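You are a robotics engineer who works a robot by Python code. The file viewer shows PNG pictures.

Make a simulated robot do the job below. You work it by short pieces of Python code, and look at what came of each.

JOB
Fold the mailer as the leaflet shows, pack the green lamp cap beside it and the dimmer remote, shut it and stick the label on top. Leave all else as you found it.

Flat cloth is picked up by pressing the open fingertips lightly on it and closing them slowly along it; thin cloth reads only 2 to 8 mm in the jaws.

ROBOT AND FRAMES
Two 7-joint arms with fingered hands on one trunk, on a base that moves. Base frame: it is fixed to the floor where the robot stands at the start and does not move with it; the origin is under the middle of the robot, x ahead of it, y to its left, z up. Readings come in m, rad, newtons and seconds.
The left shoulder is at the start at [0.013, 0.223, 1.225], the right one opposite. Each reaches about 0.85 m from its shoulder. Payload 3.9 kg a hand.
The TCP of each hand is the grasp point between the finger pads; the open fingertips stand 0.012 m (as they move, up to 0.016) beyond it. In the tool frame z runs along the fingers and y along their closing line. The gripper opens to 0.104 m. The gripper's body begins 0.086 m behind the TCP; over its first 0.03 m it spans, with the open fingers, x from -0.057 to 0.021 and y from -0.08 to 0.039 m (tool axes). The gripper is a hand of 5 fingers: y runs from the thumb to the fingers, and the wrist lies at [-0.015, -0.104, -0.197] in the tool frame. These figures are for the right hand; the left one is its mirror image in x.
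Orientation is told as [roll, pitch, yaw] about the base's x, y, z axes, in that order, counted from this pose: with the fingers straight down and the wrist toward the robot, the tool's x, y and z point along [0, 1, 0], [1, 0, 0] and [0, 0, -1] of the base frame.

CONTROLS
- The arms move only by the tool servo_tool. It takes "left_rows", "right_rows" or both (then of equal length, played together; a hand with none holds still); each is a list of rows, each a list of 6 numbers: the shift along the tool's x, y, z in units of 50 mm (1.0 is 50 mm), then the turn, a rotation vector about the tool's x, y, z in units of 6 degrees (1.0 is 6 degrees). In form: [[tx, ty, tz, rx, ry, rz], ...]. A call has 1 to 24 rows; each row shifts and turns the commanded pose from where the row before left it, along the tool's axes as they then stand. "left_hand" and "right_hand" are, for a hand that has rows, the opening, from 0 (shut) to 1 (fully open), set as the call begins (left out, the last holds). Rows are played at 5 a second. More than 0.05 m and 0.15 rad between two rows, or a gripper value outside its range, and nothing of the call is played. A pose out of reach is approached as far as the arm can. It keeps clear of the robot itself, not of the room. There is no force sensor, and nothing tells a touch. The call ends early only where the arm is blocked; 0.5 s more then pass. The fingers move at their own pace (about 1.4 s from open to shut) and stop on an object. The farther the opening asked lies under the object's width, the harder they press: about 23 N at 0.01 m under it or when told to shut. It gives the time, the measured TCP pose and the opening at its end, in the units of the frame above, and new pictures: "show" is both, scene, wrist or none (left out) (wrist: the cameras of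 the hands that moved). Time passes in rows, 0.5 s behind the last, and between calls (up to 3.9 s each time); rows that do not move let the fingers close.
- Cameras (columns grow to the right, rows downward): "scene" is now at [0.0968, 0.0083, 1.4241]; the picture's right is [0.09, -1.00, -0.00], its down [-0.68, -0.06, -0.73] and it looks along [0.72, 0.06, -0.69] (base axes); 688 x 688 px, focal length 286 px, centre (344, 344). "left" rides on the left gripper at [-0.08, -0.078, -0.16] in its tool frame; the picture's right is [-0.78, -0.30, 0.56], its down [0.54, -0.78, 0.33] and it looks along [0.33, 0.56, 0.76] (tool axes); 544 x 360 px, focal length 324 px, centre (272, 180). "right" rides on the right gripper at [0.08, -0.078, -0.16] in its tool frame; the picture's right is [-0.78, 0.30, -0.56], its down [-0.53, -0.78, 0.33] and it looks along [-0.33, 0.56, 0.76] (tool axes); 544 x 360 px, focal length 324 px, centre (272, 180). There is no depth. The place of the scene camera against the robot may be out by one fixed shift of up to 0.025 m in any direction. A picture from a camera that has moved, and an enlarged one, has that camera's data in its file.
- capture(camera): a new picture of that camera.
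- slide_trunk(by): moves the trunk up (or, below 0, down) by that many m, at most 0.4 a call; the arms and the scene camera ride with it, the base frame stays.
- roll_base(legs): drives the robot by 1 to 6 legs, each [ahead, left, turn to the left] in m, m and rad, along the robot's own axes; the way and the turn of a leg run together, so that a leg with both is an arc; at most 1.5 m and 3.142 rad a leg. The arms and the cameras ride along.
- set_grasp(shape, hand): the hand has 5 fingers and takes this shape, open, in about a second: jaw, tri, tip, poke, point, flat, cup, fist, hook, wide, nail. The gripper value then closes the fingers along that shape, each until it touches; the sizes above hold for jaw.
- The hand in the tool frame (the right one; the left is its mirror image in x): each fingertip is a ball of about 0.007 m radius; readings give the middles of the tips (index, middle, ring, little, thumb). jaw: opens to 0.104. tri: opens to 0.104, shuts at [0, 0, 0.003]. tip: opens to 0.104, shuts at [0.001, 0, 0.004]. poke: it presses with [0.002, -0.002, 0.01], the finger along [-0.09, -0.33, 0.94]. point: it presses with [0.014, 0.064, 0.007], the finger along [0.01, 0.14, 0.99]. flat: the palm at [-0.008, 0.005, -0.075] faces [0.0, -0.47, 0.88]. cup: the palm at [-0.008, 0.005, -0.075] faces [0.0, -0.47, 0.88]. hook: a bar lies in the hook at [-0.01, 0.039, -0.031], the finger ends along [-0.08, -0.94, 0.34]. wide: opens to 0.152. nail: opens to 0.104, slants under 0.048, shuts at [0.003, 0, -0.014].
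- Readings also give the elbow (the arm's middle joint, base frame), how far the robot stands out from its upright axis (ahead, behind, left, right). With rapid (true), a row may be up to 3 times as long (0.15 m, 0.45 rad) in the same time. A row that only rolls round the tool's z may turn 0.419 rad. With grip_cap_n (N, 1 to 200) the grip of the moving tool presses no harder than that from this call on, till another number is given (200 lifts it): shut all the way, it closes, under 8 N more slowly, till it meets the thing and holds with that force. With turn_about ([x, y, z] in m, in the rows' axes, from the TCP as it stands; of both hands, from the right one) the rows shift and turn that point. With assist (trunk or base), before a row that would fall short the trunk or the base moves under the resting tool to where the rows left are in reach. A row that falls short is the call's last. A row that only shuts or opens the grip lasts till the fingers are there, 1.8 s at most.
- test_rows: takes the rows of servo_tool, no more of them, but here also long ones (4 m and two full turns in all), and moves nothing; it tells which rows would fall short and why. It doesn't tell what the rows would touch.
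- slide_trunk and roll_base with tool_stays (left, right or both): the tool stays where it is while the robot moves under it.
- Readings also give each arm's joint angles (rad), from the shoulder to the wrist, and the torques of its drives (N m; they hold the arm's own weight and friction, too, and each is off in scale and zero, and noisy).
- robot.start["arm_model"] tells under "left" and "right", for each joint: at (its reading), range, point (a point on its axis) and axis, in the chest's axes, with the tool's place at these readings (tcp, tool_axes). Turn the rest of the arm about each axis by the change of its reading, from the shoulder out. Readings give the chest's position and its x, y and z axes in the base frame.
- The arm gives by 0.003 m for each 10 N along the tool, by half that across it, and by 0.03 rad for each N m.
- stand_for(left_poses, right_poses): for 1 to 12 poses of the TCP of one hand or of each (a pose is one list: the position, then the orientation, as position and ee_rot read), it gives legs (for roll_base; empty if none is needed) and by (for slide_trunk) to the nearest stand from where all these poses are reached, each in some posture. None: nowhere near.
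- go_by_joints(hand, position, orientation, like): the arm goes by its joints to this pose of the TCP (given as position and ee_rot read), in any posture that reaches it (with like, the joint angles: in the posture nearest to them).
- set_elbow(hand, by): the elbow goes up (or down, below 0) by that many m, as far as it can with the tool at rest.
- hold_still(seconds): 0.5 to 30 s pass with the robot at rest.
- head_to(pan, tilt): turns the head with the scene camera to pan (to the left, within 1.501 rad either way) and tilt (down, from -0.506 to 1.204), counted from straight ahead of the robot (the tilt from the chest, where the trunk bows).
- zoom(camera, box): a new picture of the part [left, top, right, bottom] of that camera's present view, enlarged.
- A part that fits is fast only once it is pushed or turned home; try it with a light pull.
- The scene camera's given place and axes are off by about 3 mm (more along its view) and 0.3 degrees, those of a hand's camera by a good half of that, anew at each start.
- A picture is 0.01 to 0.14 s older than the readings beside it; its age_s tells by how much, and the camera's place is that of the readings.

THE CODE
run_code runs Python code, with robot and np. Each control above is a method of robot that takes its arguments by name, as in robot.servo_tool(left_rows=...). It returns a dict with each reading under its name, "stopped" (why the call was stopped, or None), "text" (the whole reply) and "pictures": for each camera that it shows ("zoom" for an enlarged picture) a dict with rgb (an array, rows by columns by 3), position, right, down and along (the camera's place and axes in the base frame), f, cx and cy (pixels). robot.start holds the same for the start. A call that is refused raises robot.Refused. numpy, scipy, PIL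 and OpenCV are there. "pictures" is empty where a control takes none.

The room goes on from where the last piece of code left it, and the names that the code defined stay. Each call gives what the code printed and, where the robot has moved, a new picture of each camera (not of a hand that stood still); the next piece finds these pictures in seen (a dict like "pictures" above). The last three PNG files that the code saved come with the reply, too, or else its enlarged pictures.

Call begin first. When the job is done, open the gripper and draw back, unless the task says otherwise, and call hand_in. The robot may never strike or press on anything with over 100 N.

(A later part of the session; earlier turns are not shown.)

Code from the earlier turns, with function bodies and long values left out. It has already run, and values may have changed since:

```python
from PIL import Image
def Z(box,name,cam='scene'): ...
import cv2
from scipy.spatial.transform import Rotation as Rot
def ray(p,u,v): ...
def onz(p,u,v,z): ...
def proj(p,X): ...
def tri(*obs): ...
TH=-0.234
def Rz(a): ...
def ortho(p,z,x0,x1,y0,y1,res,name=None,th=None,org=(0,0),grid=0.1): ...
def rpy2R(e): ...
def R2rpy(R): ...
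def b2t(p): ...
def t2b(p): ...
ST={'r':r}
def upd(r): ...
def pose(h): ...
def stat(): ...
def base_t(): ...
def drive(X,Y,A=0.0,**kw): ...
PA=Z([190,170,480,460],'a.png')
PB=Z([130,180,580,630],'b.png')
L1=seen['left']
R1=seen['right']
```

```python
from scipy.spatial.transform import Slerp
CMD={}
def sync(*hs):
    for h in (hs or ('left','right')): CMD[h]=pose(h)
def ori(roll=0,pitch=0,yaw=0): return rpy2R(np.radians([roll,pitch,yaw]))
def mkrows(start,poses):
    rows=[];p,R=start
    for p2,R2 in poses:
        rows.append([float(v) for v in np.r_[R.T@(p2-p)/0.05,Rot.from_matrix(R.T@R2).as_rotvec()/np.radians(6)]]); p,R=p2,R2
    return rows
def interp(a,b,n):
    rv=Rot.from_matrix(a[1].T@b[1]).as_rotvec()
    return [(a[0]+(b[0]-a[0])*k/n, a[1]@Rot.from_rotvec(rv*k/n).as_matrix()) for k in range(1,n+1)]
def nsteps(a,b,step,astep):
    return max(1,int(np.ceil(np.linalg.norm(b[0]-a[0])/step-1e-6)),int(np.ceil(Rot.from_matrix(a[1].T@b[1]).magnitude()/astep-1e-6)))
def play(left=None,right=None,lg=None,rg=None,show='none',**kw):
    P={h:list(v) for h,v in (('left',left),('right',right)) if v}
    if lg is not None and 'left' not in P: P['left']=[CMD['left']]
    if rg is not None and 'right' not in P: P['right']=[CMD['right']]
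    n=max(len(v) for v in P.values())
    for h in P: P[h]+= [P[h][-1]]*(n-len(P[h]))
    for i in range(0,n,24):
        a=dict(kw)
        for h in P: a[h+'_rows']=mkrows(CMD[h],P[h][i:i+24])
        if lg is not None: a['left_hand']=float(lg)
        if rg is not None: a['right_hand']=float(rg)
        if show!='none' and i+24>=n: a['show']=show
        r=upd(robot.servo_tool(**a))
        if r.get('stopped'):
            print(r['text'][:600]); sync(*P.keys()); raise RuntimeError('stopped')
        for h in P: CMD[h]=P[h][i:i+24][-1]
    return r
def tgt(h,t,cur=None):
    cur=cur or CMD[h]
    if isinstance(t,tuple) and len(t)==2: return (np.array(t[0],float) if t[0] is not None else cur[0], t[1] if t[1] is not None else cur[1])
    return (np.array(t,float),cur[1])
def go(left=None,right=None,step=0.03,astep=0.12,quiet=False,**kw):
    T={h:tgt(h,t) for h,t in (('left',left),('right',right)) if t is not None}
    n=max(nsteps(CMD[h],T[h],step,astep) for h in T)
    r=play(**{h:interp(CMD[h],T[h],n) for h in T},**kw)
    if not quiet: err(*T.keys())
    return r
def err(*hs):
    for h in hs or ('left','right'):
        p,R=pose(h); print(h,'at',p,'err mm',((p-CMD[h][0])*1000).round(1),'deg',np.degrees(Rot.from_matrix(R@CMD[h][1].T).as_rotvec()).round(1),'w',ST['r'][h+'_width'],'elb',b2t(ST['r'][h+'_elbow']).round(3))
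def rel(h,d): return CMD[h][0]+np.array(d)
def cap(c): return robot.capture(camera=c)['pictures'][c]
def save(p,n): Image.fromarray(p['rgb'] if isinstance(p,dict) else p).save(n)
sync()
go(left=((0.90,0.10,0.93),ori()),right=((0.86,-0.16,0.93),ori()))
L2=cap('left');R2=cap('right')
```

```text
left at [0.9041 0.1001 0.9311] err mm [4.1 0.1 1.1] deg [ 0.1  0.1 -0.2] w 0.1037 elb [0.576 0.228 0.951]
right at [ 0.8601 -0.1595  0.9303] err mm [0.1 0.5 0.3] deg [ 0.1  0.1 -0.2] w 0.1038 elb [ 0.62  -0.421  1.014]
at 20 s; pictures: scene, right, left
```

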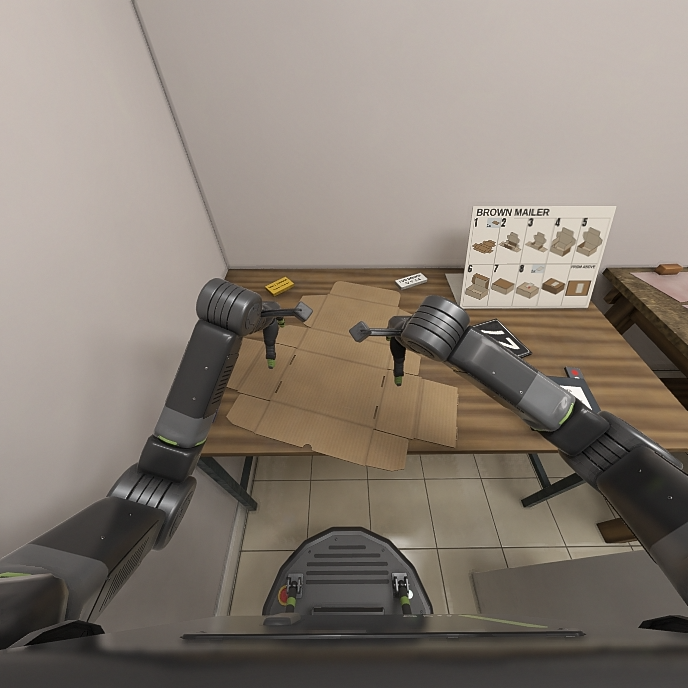

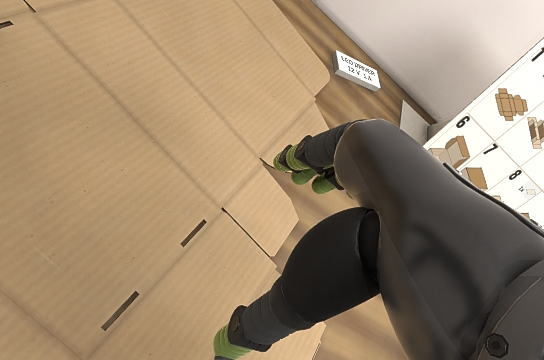

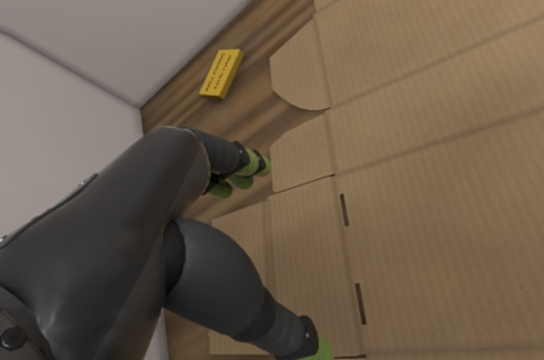

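```python
upd(robot.hold_still(seconds=0.5)); err()
L2=cap('left');R2=cap('right')
for n,obs in [('lf',[(L1,323,77),(L2,343.5,209.5)]),('ln',[(L1,336,148),(L2,361,304)]),('rf',[(R1,103,185),(R2,194,233)])]:
    X,e=tri(*obs); print(n,b2t(X),np.round(e,4))
pz=Z([520,330,640,450],'a.png')
pz=Z([460,200,620,320],'b.png')
```

```text
left at [0.9037 0.1001 0.9308] err mm [3.7 0.1 0.8] deg [ 0.1  0.1 -0.2] w 0.1037 elb [0.576 0.228 0.951]
right at [ 0.86   -0.1595  0.9303] err mm [0.  0.5 0.3] deg [ 0.1  0.1 -0.2] w 0.1038 elb [ 0.62  -0.421  1.014]
lf [0.9666 0.0891 0.7852] [0.0006 0.0006]
ln [0.8786 0.1148 0.7846] [0.0008 0.0008]
rf [ 0.8975 -0.1549  0.7817] [0.0001 0.0001]
at 20 s; pictures: scene, a.png, b.png
```

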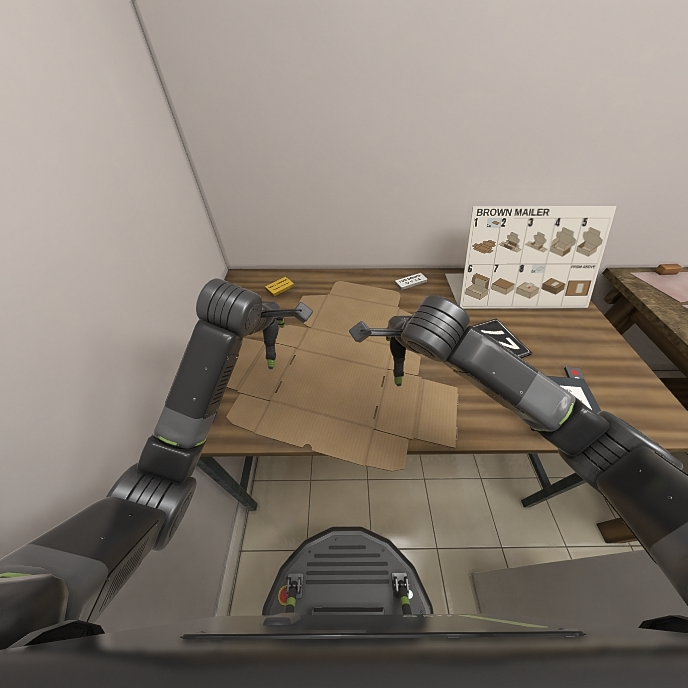

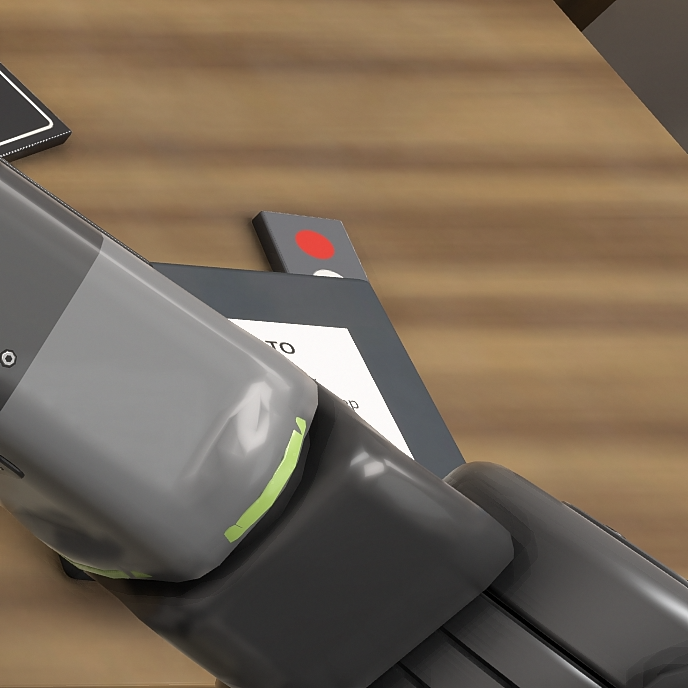

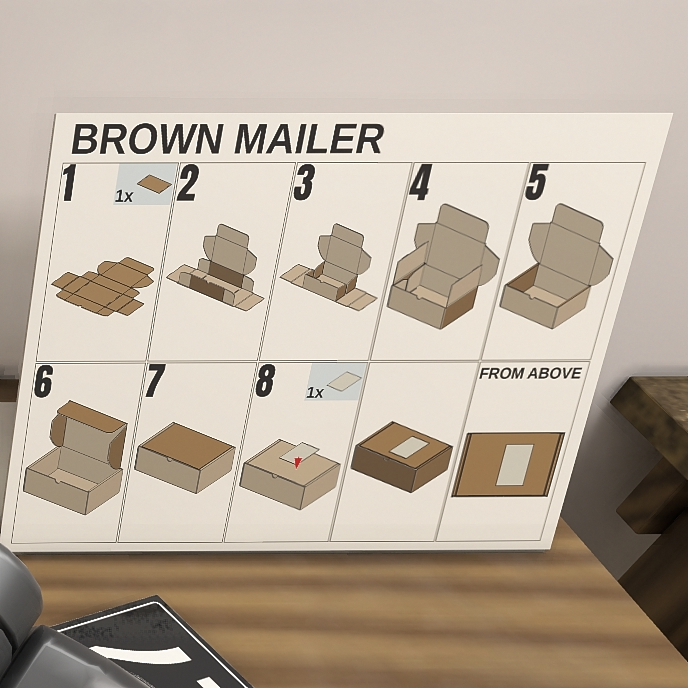

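```python
sync()
go(left=((0.80,0.17,0.95),ori()))
go(right=((0.80,-0.05,1.02),ori(0,-35,70)))
ims=[]
c=proj(seen['scene'],t2b((0.80,-0.10,1.05)))
print(c)
box=[int(c[0]-75),int(c[1]-75),int(c[0]+75),int(c[1]+75)]
for s,w in [('jaw',1),('jaw',0),('point',None),('poke',None),('flat',None),('hook',None),('nail',0.4),('nail',0),('tip',0)]:
    r=upd(robot.set_grasp(shape=s,hand='right'))
    if w is not None: r=play(right=[CMD['right']],rg=w)
    print(s,w,r['right_width'],r['right_fingertips'])
    im=cv2.resize(robot.zoom(camera='scene',box=box)['pictures']['zoom']['rgb'],(400,400),interpolation=cv2.INTER_AREA)
    cv2.putText(im,'%s %s'%(s,w),(5,20),0,0.7,(255,0,0),2); ims.append(im)
save(np.vstack([np.hstack(ims[i:i+3]) for i in (0,3,6)]),'a.png')
```

```text
left at [0.7976 0.1699 0.9512] err mm [-2.4 -0.1  1.2] deg [ 0.1 -0.  -0.2] w 0.1037 elb [0.502 0.283 0.935]
right at [ 0.7993 -0.0497  1.0214] err mm [-0.7  0.3  1.4] deg [-0.1 -0.1  0.3] w 0.1038 elb [ 0.633 -0.519  1.168]
[365.5454 343.9598]
jaw 1 0.1038 [[0.0055, 0.0589, 0.0036], [-0.0107, 0.0591, 0.004], [-0.0284, 0.0595, -0.0001], [-0.0426, 0.0572, -0.0195], [-0.0001, -0.0591, 0.0019]]
jaw 0 0.0 [[0.006, 0.0038, 0.0039], [-0.0106, 0.0032, 0.0042], [-0.0267, 0.0041, -0.0002], [-0.0427, 0.006, -0.0118], [0.0003, -0.0068, 0.0028]]
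point None 0.0 [[0.0136, 0.064, 0.0002], [-0.0102, -0.0086, -0.0521], [-0.0253, -0.0114, -0.0564], [-0.0368, -0.0105, -0.0608], [0.0192, 0.0331, -0.027]]
poke None 0.0 [[0.0007, 0.005, 0.0049], [-0.0091, -0.0045, -0.0449], [-0.0254, -0.007, -0.0508], [-0.0383, -0.0076, -0.056], [0.0128, 0.0008, -0.0392]]
flat None 0.0962 [[0.0102, 0.0954, -0.0228], [-0.011, 0.1003, -0.0132], [-0.0322, 0.0895, -0.0163], [-0.0552, 0.0647, -0.0272], [0.045, 0.0547, -0.0472]]
hook None 0.0399 [[0.0086, 0.0374, -0.0142], [-0.0094, 0.0382, -0.0091], [-0.0297, 0.0351, -0.0155], [-0.0472, 0.0271, -0.0273], [0.0487, 0.0484, -0.0421]]
nail 0.4 0.0414 [[0.0023, 0.0278, -0.013], [-0.0092, -0.0044, -0.0469], [-0.0244, -0.0068, -0.0558], [-0.0362, -0.0079, -0.0623], [0.0028, -0.028, -0.0154]]
nail 0 0.0 [[0.0039, 0.0038, -0.013], [-0.0092, -0.0044, -0.0469], [-0.025, -0.0069, -0.055], [-0.0369, -0.0075, -0.0618], [0.0029, -0.0064, -0.015]]
tip 0 0.0672 [[-0.0002, 0.0479, 0.0052], [-0.0092, -0.0044, -0.0469], [-0.0251, -0.0066, -0.0552], [-0.0362, -0.0077, -0.0604], [0.0, -0.0239, 0.0033]]
at 50 s; pictures: scene, right, left, a.png
```

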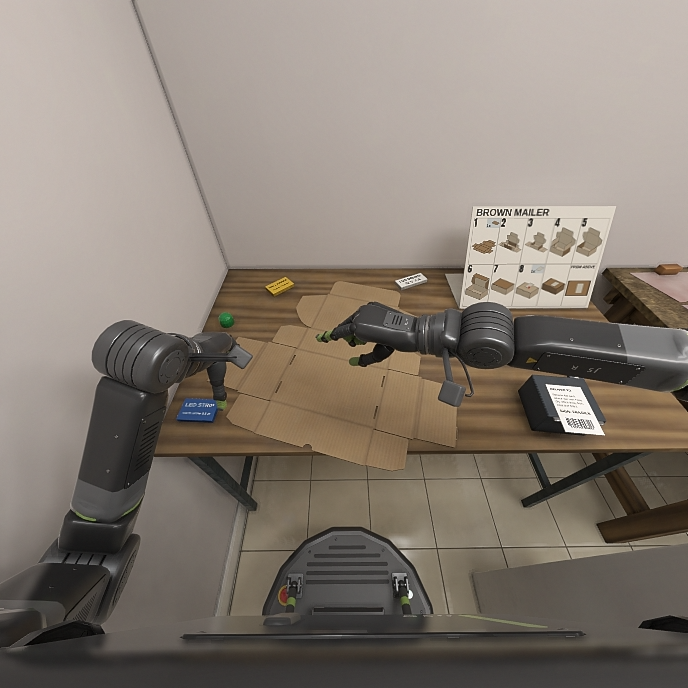

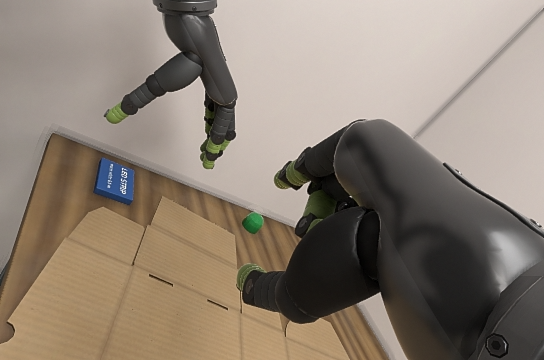

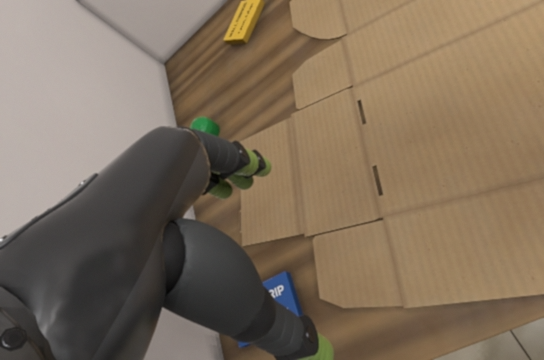

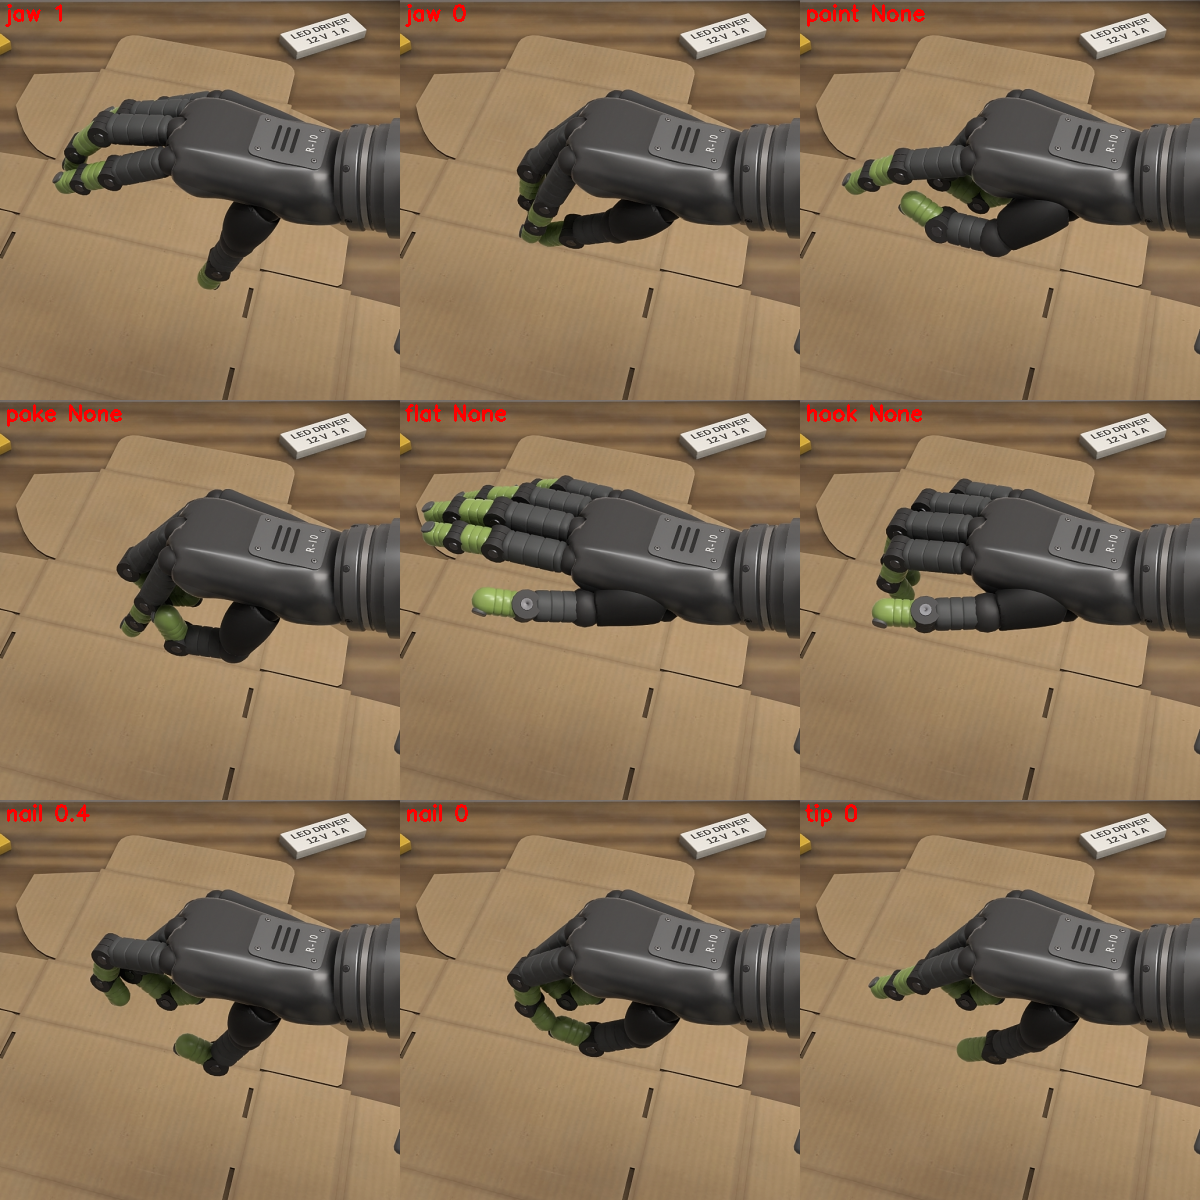

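```python
def shape(h,s,w=None):
    r=upd(robot.set_grasp(shape=s,hand=h))
    if w is not None: grip(h,w)
def grip(h,w,**kw):
    return play(**{h:[CMD[h]],('lg' if h=='left' else 'rg'):w},**kw)
def tips(h):
    p,R=pose(h); return np.array([p+R@np.array(t) for t in ST['r'][h+'_fingertips']])
shape('right','poke')
go(right=((0.90,-0.08,0.90),ori(0,0,20)))
go(right=(0.90,-0.08,0.81))
for z in np.arange(0.804,0.785,-0.002):
    go(right=(0.90,-0.08,z),quiet=True)
    p,R=pose('right'); print(round(z,4),((p-CMD['right'][0])*1000).round(1),tips('right')[0],ST['r']['right_fingertips'][0],ST['r']['right_joint torques'])
    if p[2]-z>0.003: break
```

```text
right at [ 0.8996 -0.0789  0.9008] err mm [-0.4  1.1  0.8] deg [-0.2  0.3  0.4] w 0.0002 elb [ 0.685 -0.404  1.096]
right at [ 0.8996 -0.0797  0.8092] err mm [-0.4  0.3 -0.8] deg [-0.2  0.2  0.5] w 0.0002 elb [ 0.668 -0.397  1.058]
0.804 [1.  0.2 1.4] [ 0.9001 -0.0771  0.8024] [0.0028, 0.0001, 0.003] [13.55, 0.82, 5.22, 3.07, -0.67, -0.33, 0.07]
0.802 [-0.7 -0.1  0. ] [ 0.8984 -0.0774  0.799 ] [0.0028, 0.0001, 0.003] [13.91, 0.97, 4.99, 3.45, -0.67, -0.44, 0.05]
0.8 [-1.  -0.8  2. ] [ 0.8982 -0.0782  0.799 ] [0.0028, 0.0001, 0.003] [13.95, 0.71, 5.45, 3.32, -0.7, -0.26, 0.05]
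0.798 [-0.  -1.2  1. ] [ 0.8991 -0.0786  0.796 ] [0.0028, 0.0001, 0.003] [13.82, 0.7, 5.14, 2.9, -0.73, -0.22, 0.04]
0.796 [-0.1 -1.1  0.3] [ 0.899  -0.0785  0.7933] [0.0028, 0.0001, 0.003] [13.82, 0.37, 5.12, 3.19, -0.69, -0.38, -0.01]
0.794 [ 0.6  0.  -1.2] [ 0.8997 -0.0773  0.7898] [0.0028, 0.0001, 0.003] [13.16, 0.48, 4.79, 3.96, -0.68, -0.28, 0.04]
0.792 [0.3 0.1 0.6] [ 0.8996 -0.0781  0.7895] [0.002, 0.0, 0.0031] [12.2, 2.03, 4.27, 2.29, -0.55, 0.38, -0.05]
0.79 [0.1 1.1 3. ] [ 0.8968 -0.0768  0.7911] [0.0031, -0.0024, 0.0019] [11.77, 1.34, 3.91, 2.64, -0.35, 0.17, -0.04]
at 62 s; pictures: scene, right
```

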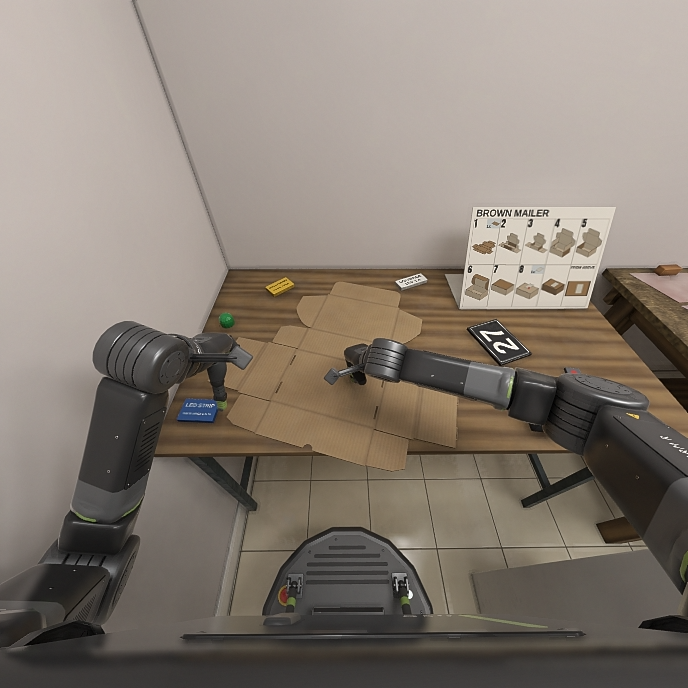

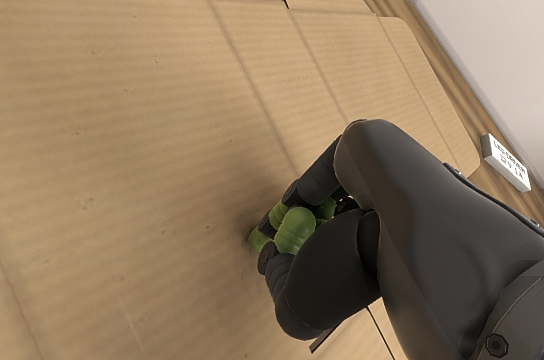

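```python
go(right=(0.90,-0.08,0.86))
shape('right','jaw',1)
def zoom_at(X,half,cam='scene',base=None):
    base=base or cap(cam)
    c=proj(base,t2b(X)); W,H=base['rgb'].shape[1],base['rgb'].shape[0]
    hy=half*H/W
    x0=min(max(0,c[0]-half),W-2*half); y0=min(max(0,c[1]-hy),H-2*hy)
    return robot.zoom(camera=cam,box=[int(x0),int(y0),int(x0+2*half),int(y0+2*hy)])['pictures']['zoom']
def mark(p,pts,col=(255,0,0),im=None,r=3):
    im=p['rgb'].copy() if im is None else im
    for X in pts:
        u=proj(p,t2b(X)); cv2.circle(im,(int(round((u[0]-.5)*16)),int(round((u[1]-.5)*16))),r*16,col,1,cv2.LINE_AA,4)
    return im
go(right=((0.95,-0.27,0.84),ori(0,0,-10)),left=((0.95,0.19,0.84),ori(0,0,10)))
Ca=zoom_at(tips('right')[4]+[0.03,0,0],50); Cb=zoom_at(tips('left')[4]+[0.03,0,0],50)
Ta,Tb=tips('right'),tips('left')
save(np.hstack([mark(Ca,Ta),mark(Cb,Tb)]),'a.png')
print(proj(Ca,t2b(Ta[4])),proj(Cb,t2b(Tb[4])))
```

```text
right at [ 0.9004 -0.0785  0.8612] err mm [0.4 1.5 1.2] deg [-0.2 -0.  -0.2] w 0.0002 elb [ 0.676 -0.404  1.08 ]
left at [0.9446 0.1885 0.8429] err mm [-5.4 -1.5  2.9] deg [ 0.  -0.1  0.1] w 0.1037 elb [0.556 0.248 0.942]
right at [ 0.9496 -0.2685  0.8414] err mm [-0.4  1.5  1.4] deg [-0.1 -0.1  0. ] w 0.1029 elb [ 0.633 -0.48   1.087]
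[360.7376 413.2112] [330.6101 413.7884]
at 67 s; pictures: scene, right, left, a.png
```

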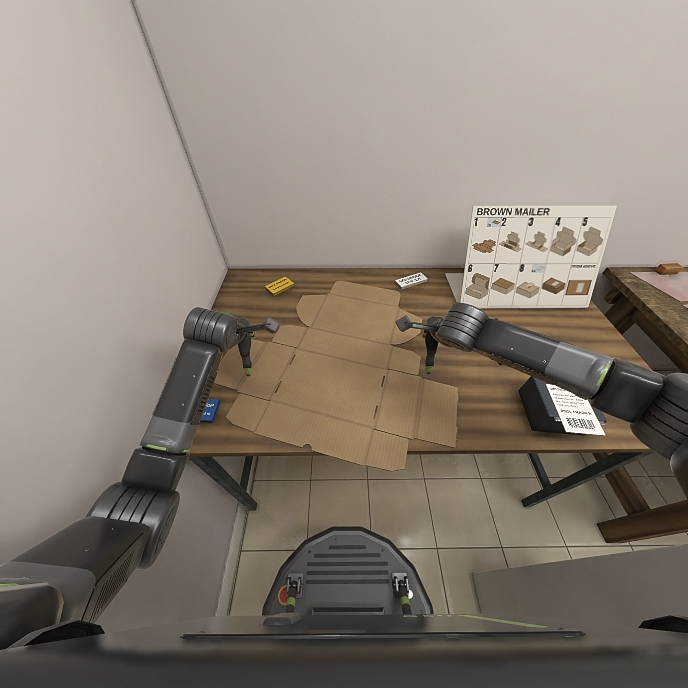

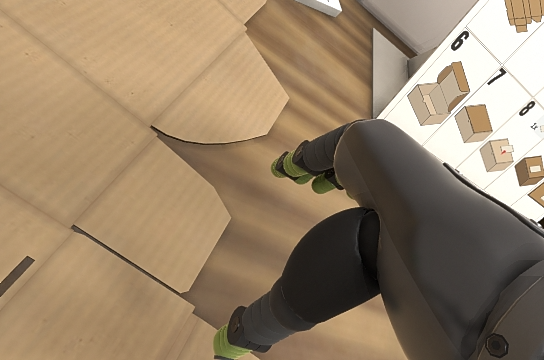

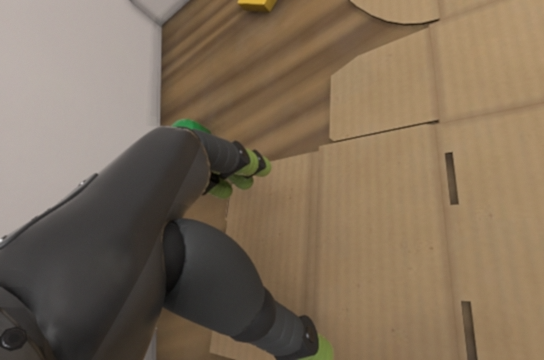

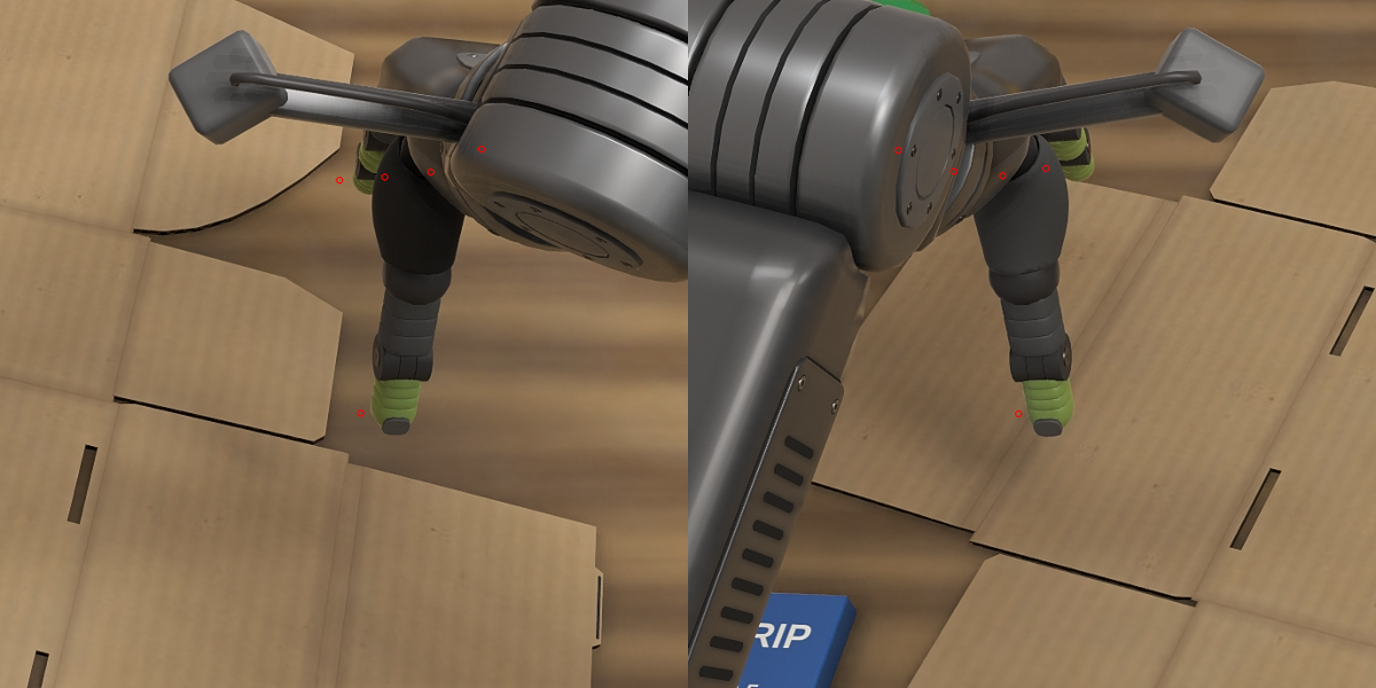

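```python
OFF=np.array([-0.006,0.011,0.004])
def fix(p):
    q=dict(p); q['position']=np.array(p['position'])+Rz(ST['r']['robot x, y, heading'][2])@OFF; return q
def cap(c):
    p=robot.capture(camera=c)['pictures'][c]
    return fix(p) if c=='scene' else p
def Z(box,name=None,cam='scene'):
    p=robot.zoom(camera=cam,box=[int(b) for b in box])['pictures']['zoom']
    if name: save(p,name)
    return fix(p) if cam=='scene' else p
def zoom_at(X,half,cam='scene',base=None,name=None):
    base=base or cap(cam)
    c=proj(base,t2b(X)); W,H=base['rgb'].shape[1],base['rgb'].shape[0]
    hy=half*H/W
    x0=min(max(0,c[0]-half),W-2*half); y0=min(max(0,c[1]-hy),H-2*hy)
    return Z([x0,y0,x0+2*half,y0+2*hy],name,cam)
go(right=((0.72,-0.36,0.93),ori(0,0,0)),left=((0.70,0.22,0.90),ori(0,0,0)))
PC=Z([195,225,475,505],'b.png')
im=ortho(PC,0.783,0.65,1.40,-0.42,0.40,0.0007,'a.png',grid=0.05);
```

```text
STOPPED: stopped in row 9 (left hand): the arm was blocked; the commanded pose is now the measured one
time_s: 69.6
left_position: [0.7725, 0.0335, 0.8873]
left_ee_rot: [-0.001, -0.007, -0.197]
left_width: 0.1037
left_shape: jaw
left_fingertips: [[-0.006, 0.0578, 0.0022], [0.0111, 0.0589, 0.0043], [0.0284, 0.0604, -0.0002], [0.0432, 0.0565, -0.0195], [-0.0003, -0.0588, 0.0023]]
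left_joint angles: [-0.134, 0.501, 0.019, 2.372, 0.337, -1.524, 0.374]
left_joint torques: [4.85, 6.84, 1.87, 5.71, -0.33, 0.73, 0.02]
left_elbow: [0.4516, 0.2215, 0.9411]
right_position: [0.6603, -0.5095, 0.9133]
right_ee_rot: [-0.004, -0.004, -0.269]
right_width: 0.1029
right_shape: jaw
right_fingertips: [[0.0065, 0.05
Traceback (most recent call last):
  File "code16", line 18, in <module>
    go(right=((0.72,-0.36,0.93),ori(0,0,0)),left=((0.70,0.22,0.90),ori(0,0,0)))
    ~~^^^^^^^^^^^^^^^^^^^^^^^^^^^^^^^^^^^^^^^^^^^^^^^^^^^^^^^^^^^^^^^^^^^^^^^^^
  File "code11", line 41, in go
    r=play(**{h:interp(CMD[h],T[h],n) for h in T},**kw)
  File "code11", line 31, in play
    print(r['text'][:600]); sync(*P.keys()); raise RuntimeError('stopped')
                                             ^^^^^^^^^^^^^^^^^^^^^^^^^^^^^
RuntimeError: stopped
at 70 s; pictures: scene, right, left
```

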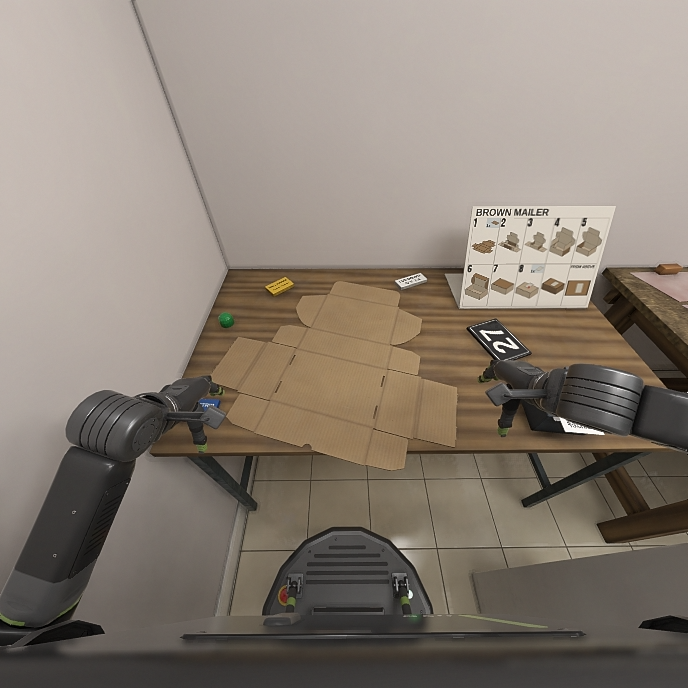

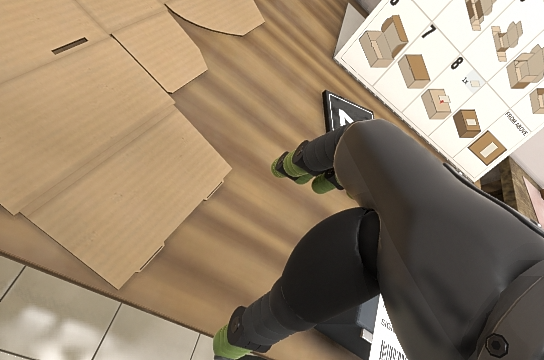

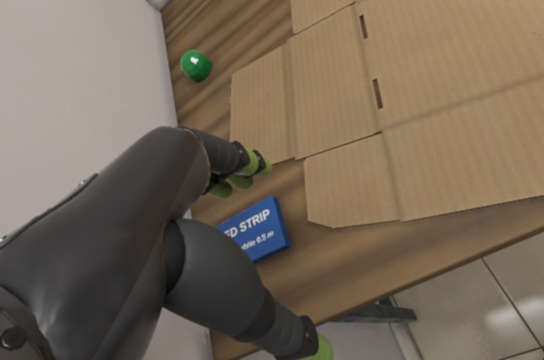

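```python
stat()
go(left=((0.80,0.14,0.92),ori(0,0,0)),right=((0.80,-0.36,0.97),ori()))
upd(robot.set_elbow(hand='left',by=-0.03)); stat()
drive(0.34,-0.11,0); sync(); stat()
```

```text
left p [0.7437 0.2117 0.8873] rpy [-0.1 -0.4  2.1] w 0.1037 jaw elb [0.388 0.32  0.941] q [-0.134, 0.501, 0.019, 2.372, 0.337, -1.524, 0.374]
right p [ 0.7604 -0.3425  0.9133] rpy [-0.2 -0.2 -2. ] w 0.1029 jaw elb [ 0.488 -0.598  1.166] q [0.899, 1.325, -1.304, 2.353, -2.59, 1.143, -1.883]
base [ 0.398  -0.0647] -0.007 chest [ 0.3701 -0.0625  1.2249] t 69.6 out [0.441, 0.342, 0.451, 0.606] trunk [-0.34, 0.051]
left at [0.7997 0.141  0.9221] err mm [-0.3  1.   2.1] deg [0.1 0.1 0.1] w 0.1037 elb [0.489 0.277 0.929]
right at [ 0.8004 -0.3587  0.9689] err mm [ 0.4  1.3 -1.1] deg [ 0.1  0.1 -0.2] w 0.1029 elb [ 0.497 -0.598  1.184]
left p [0.7996 0.141  0.9216] rpy [0.1 0.2 0.1] w 0.1037 jaw elb [0.485 0.232 0.912] q [0.182, 0.222, -0.143, 2.265, 0.131, -1.759, 0.255]
right p [ 0.8004 -0.3589  0.9687] rpy [ 0.1  0.1 -0.2] w 0.1029 jaw elb [ 0.497 -0.598  1.184] q [1.044, 1.328, -1.203, 2.26, -2.311, 1.159, -2.103]
base [ 0.398  -0.0647] -0.007 chest [ 0.3702 -0.0623  1.225 ] t 72.6 out [0.481, 0.342, 0.351, 0.608] trunk [-0.34, 0.051]
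left p [0.7399 0.0976 0.922 ] rpy [ 0.2 -0.1  0.3] w 0.1037 jaw elb [0.427 0.187 0.91 ] q [0.183, 0.222, -0.145, 2.265, 0.129, -1.759, 0.257]
right p [ 0.7446 -0.4015  0.9686] rpy [0.  0.  0.3] w 0.1029 jaw elb [ 0.439 -0.643  1.181] q [1.044, 1.33, -1.203, 2.26, -2.311, 1.159, -2.103]
base [ 0.3406 -0.1018] 0.008 chest [ 0.3113 -0.1088  1.2269] t 74.1 out [0.479, 0.343, 0.35, 0.61] trunk [-0.34, 0.051]
at 74 s; pictures: scene, right, left
```

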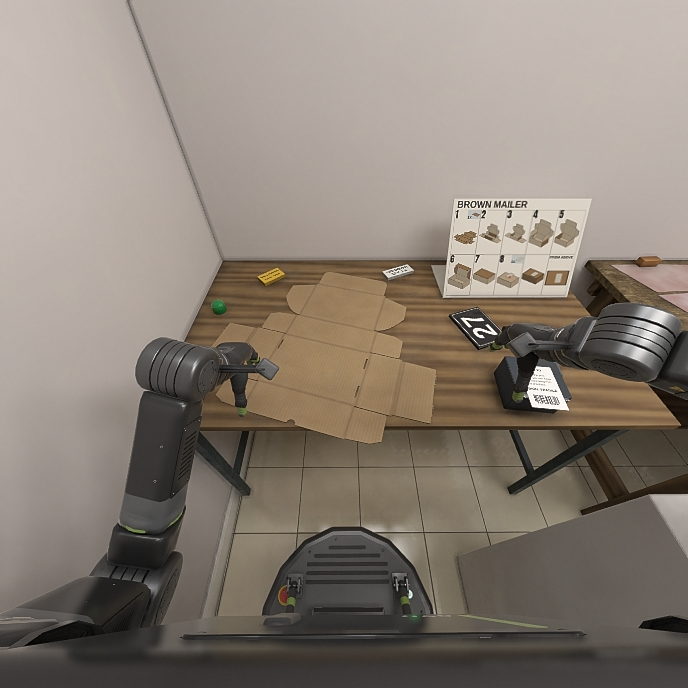

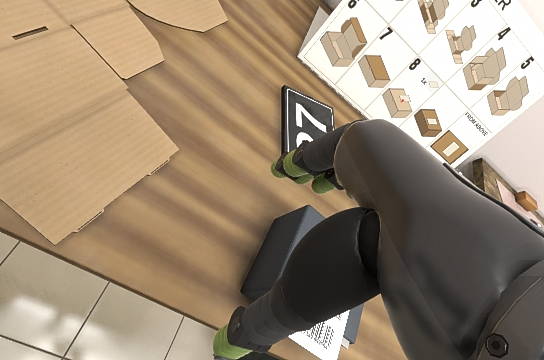

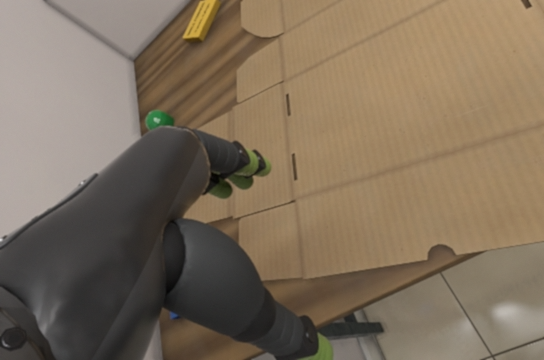

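```python
_play0=play
def wallgap():
    r=ST['r']; return 0.386-(b2t(r['left_elbow'])[1]+0.066)
def play(left=None,right=None,lg=None,rg=None,show='none',chunk=None,**kw):
    P={h:list(v) for h,v in (('left',left),('right',right)) if v}
    if lg is not None and 'left' not in P: P['left']=[CMD['left']]
    if rg is not None and 'right' not in P: P['right']=[CMD['right']]
    n=max(len(v) for v in P.values())
    for h in P: P[h]+= [P[h][-1]]*(n-len(P[h]))
    i=0
    while i<n:
        m=chunk or 24
        if 'left' in P and chunk is None:
            g=wallgap(); m=24
            # limit the path length of the left tool per call by the gap at the elbow
            lim=max(0.03,g*1.2); s=0; prev=CMD['left']; m=0
            for q in P['left'][i:i+24]:
                s+=np.linalg.norm(q[0]-prev[0])+0.25*Rot.from_matrix(prev[1].T@q[1]).magnitude(); prev=q
                if s>lim and m>0: break
                m+=1
        a=dict(kw)
        for h in P: a[h+'_rows']=mkrows(CMD[h],P[h][i:i+m])
        if lg is not None: a['left_hand']=float(lg)
        if rg is not None: a['right_hand']=float(rg)
        if show!='none' and i+m>=n: a['show']=show
        r=upd(robot.servo_tool(**a))
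        if r.get('stopped'):
            sync(*P.keys()); stat(); raise RuntimeError('stopped')
        for h in P: CMD[h]=P[h][i:i+m][-1]
        i+=m
        if 'left' in P and wallgap()<0.035:
            print('elbow near wall',wallgap()); upd(robot.set_elbow(hand='left',by=-0.03)); print(' ->',wallgap())
            if wallgap()<0.025: raise RuntimeError('elbow near wall')
    return r
go(left=((0.76,0.20,0.93),ori(0,0,0)))
PC=Z([190,215,450,475],'b.png')
im=ortho(PC,0.783,0.65,1.40,-0.42,0.40,0.0007,'a.png',grid=0.05);
```

```text
left at [0.7587 0.2009 0.9301] err mm [-1.3  0.9  0.1] deg [-0.2  0.1 -0.3] w 0.1037 elb [0.425 0.24  0.932]
at 75 s; pictures: scene, left, b.png, a.png
```

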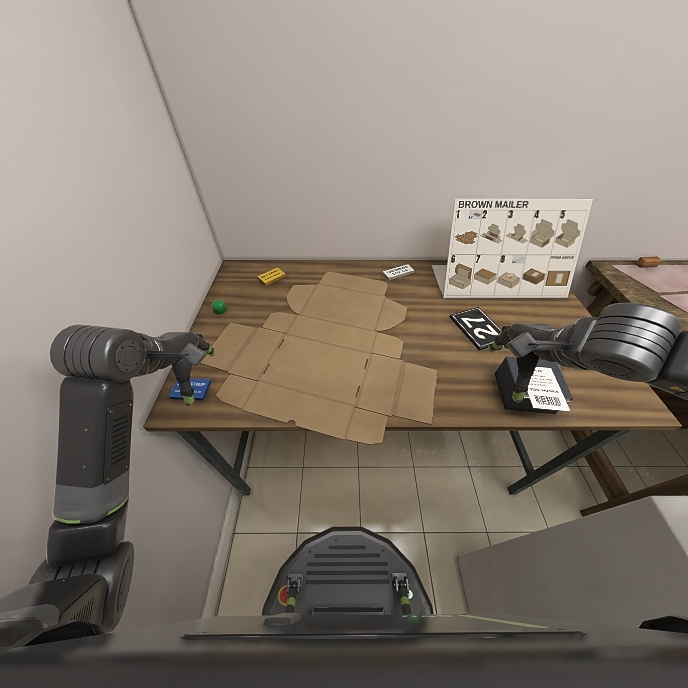

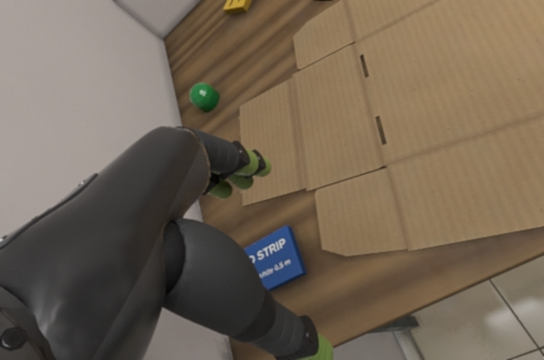

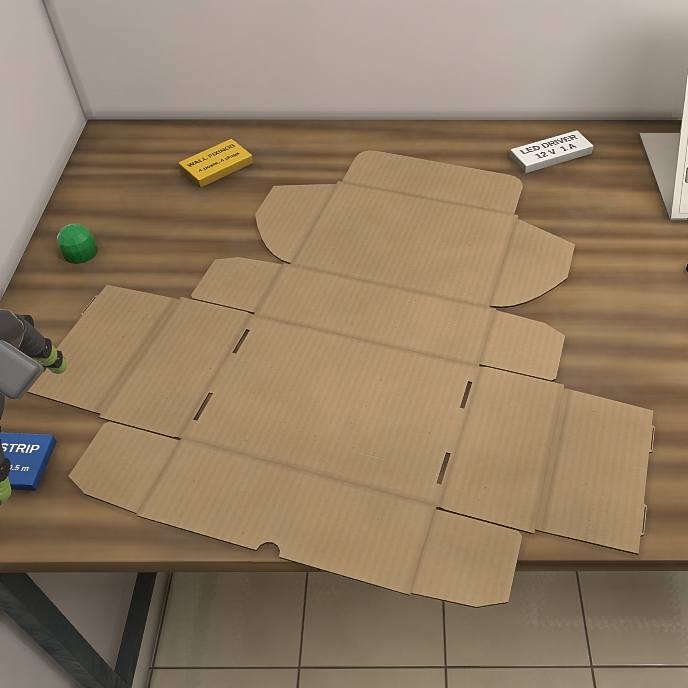

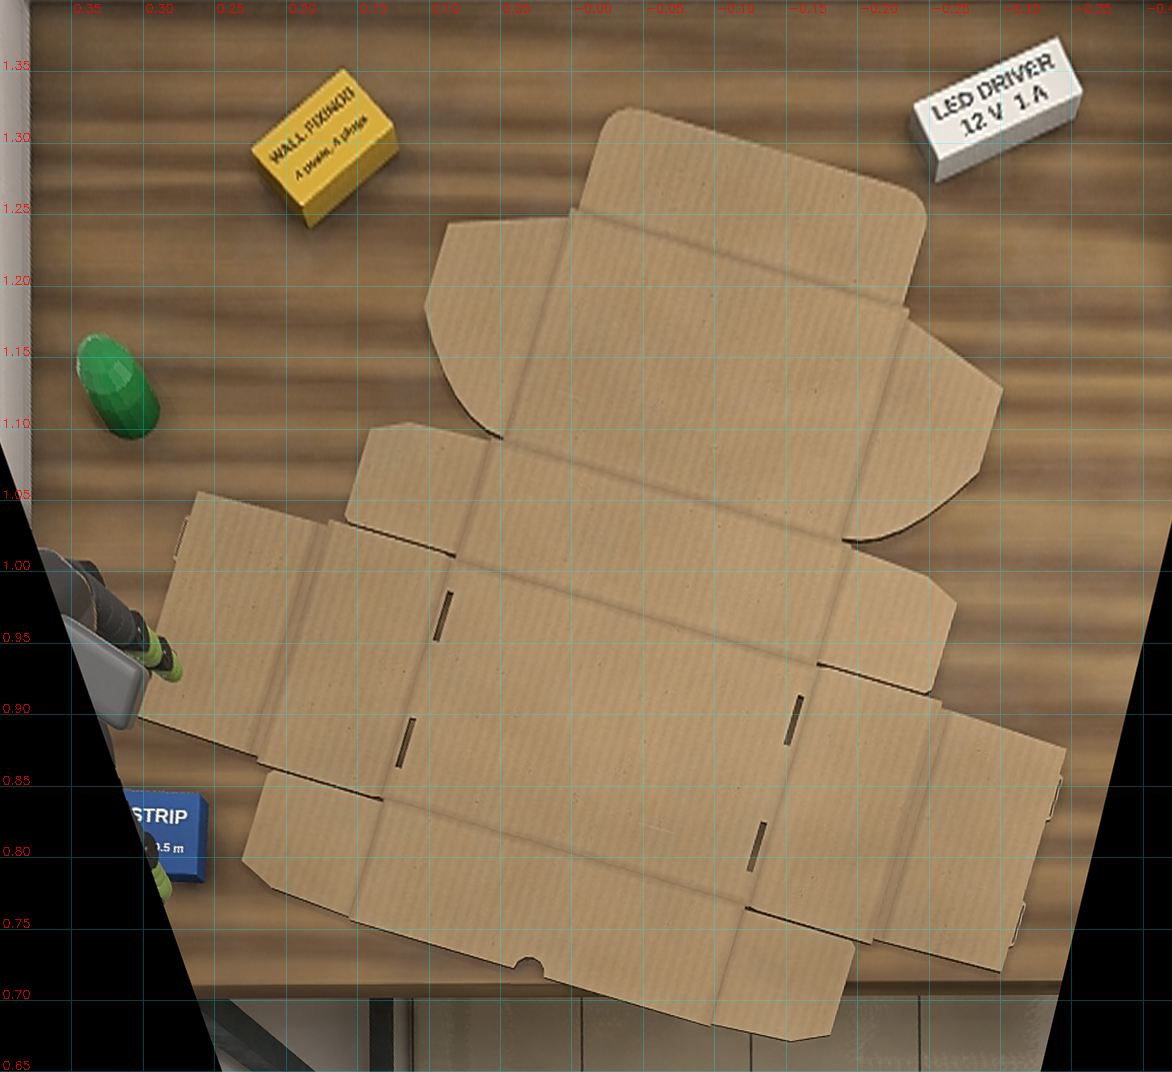

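```python
BX=dict(c=np.array([0.888,-0.020,0.783]),a=-0.288)
def B(x,y,z=0.0): return BX['c']+Rz(BX['a'])@np.array([x,y,z])
def toB(p): return Rz(BX['a']).T@(np.array(p)-BX['c'])
def orthoB(p,z,x0,x1,y0,y1,res,name=None,grid=0.02):
    return ortho(p,BX['c'][2]+z,x0,x1,y0,y1,res,name,th=TH+BX['a'],org=t2b(BX['c'])[:2],grid=grid)
orthoB(PC,0,-0.2,0.46,-0.34,0.34,0.0005,'a.png');
zoom_at(B(0,-0.26),40,name='b.png');
```

```text
at 75 s; pictures: a.png, b.png
```

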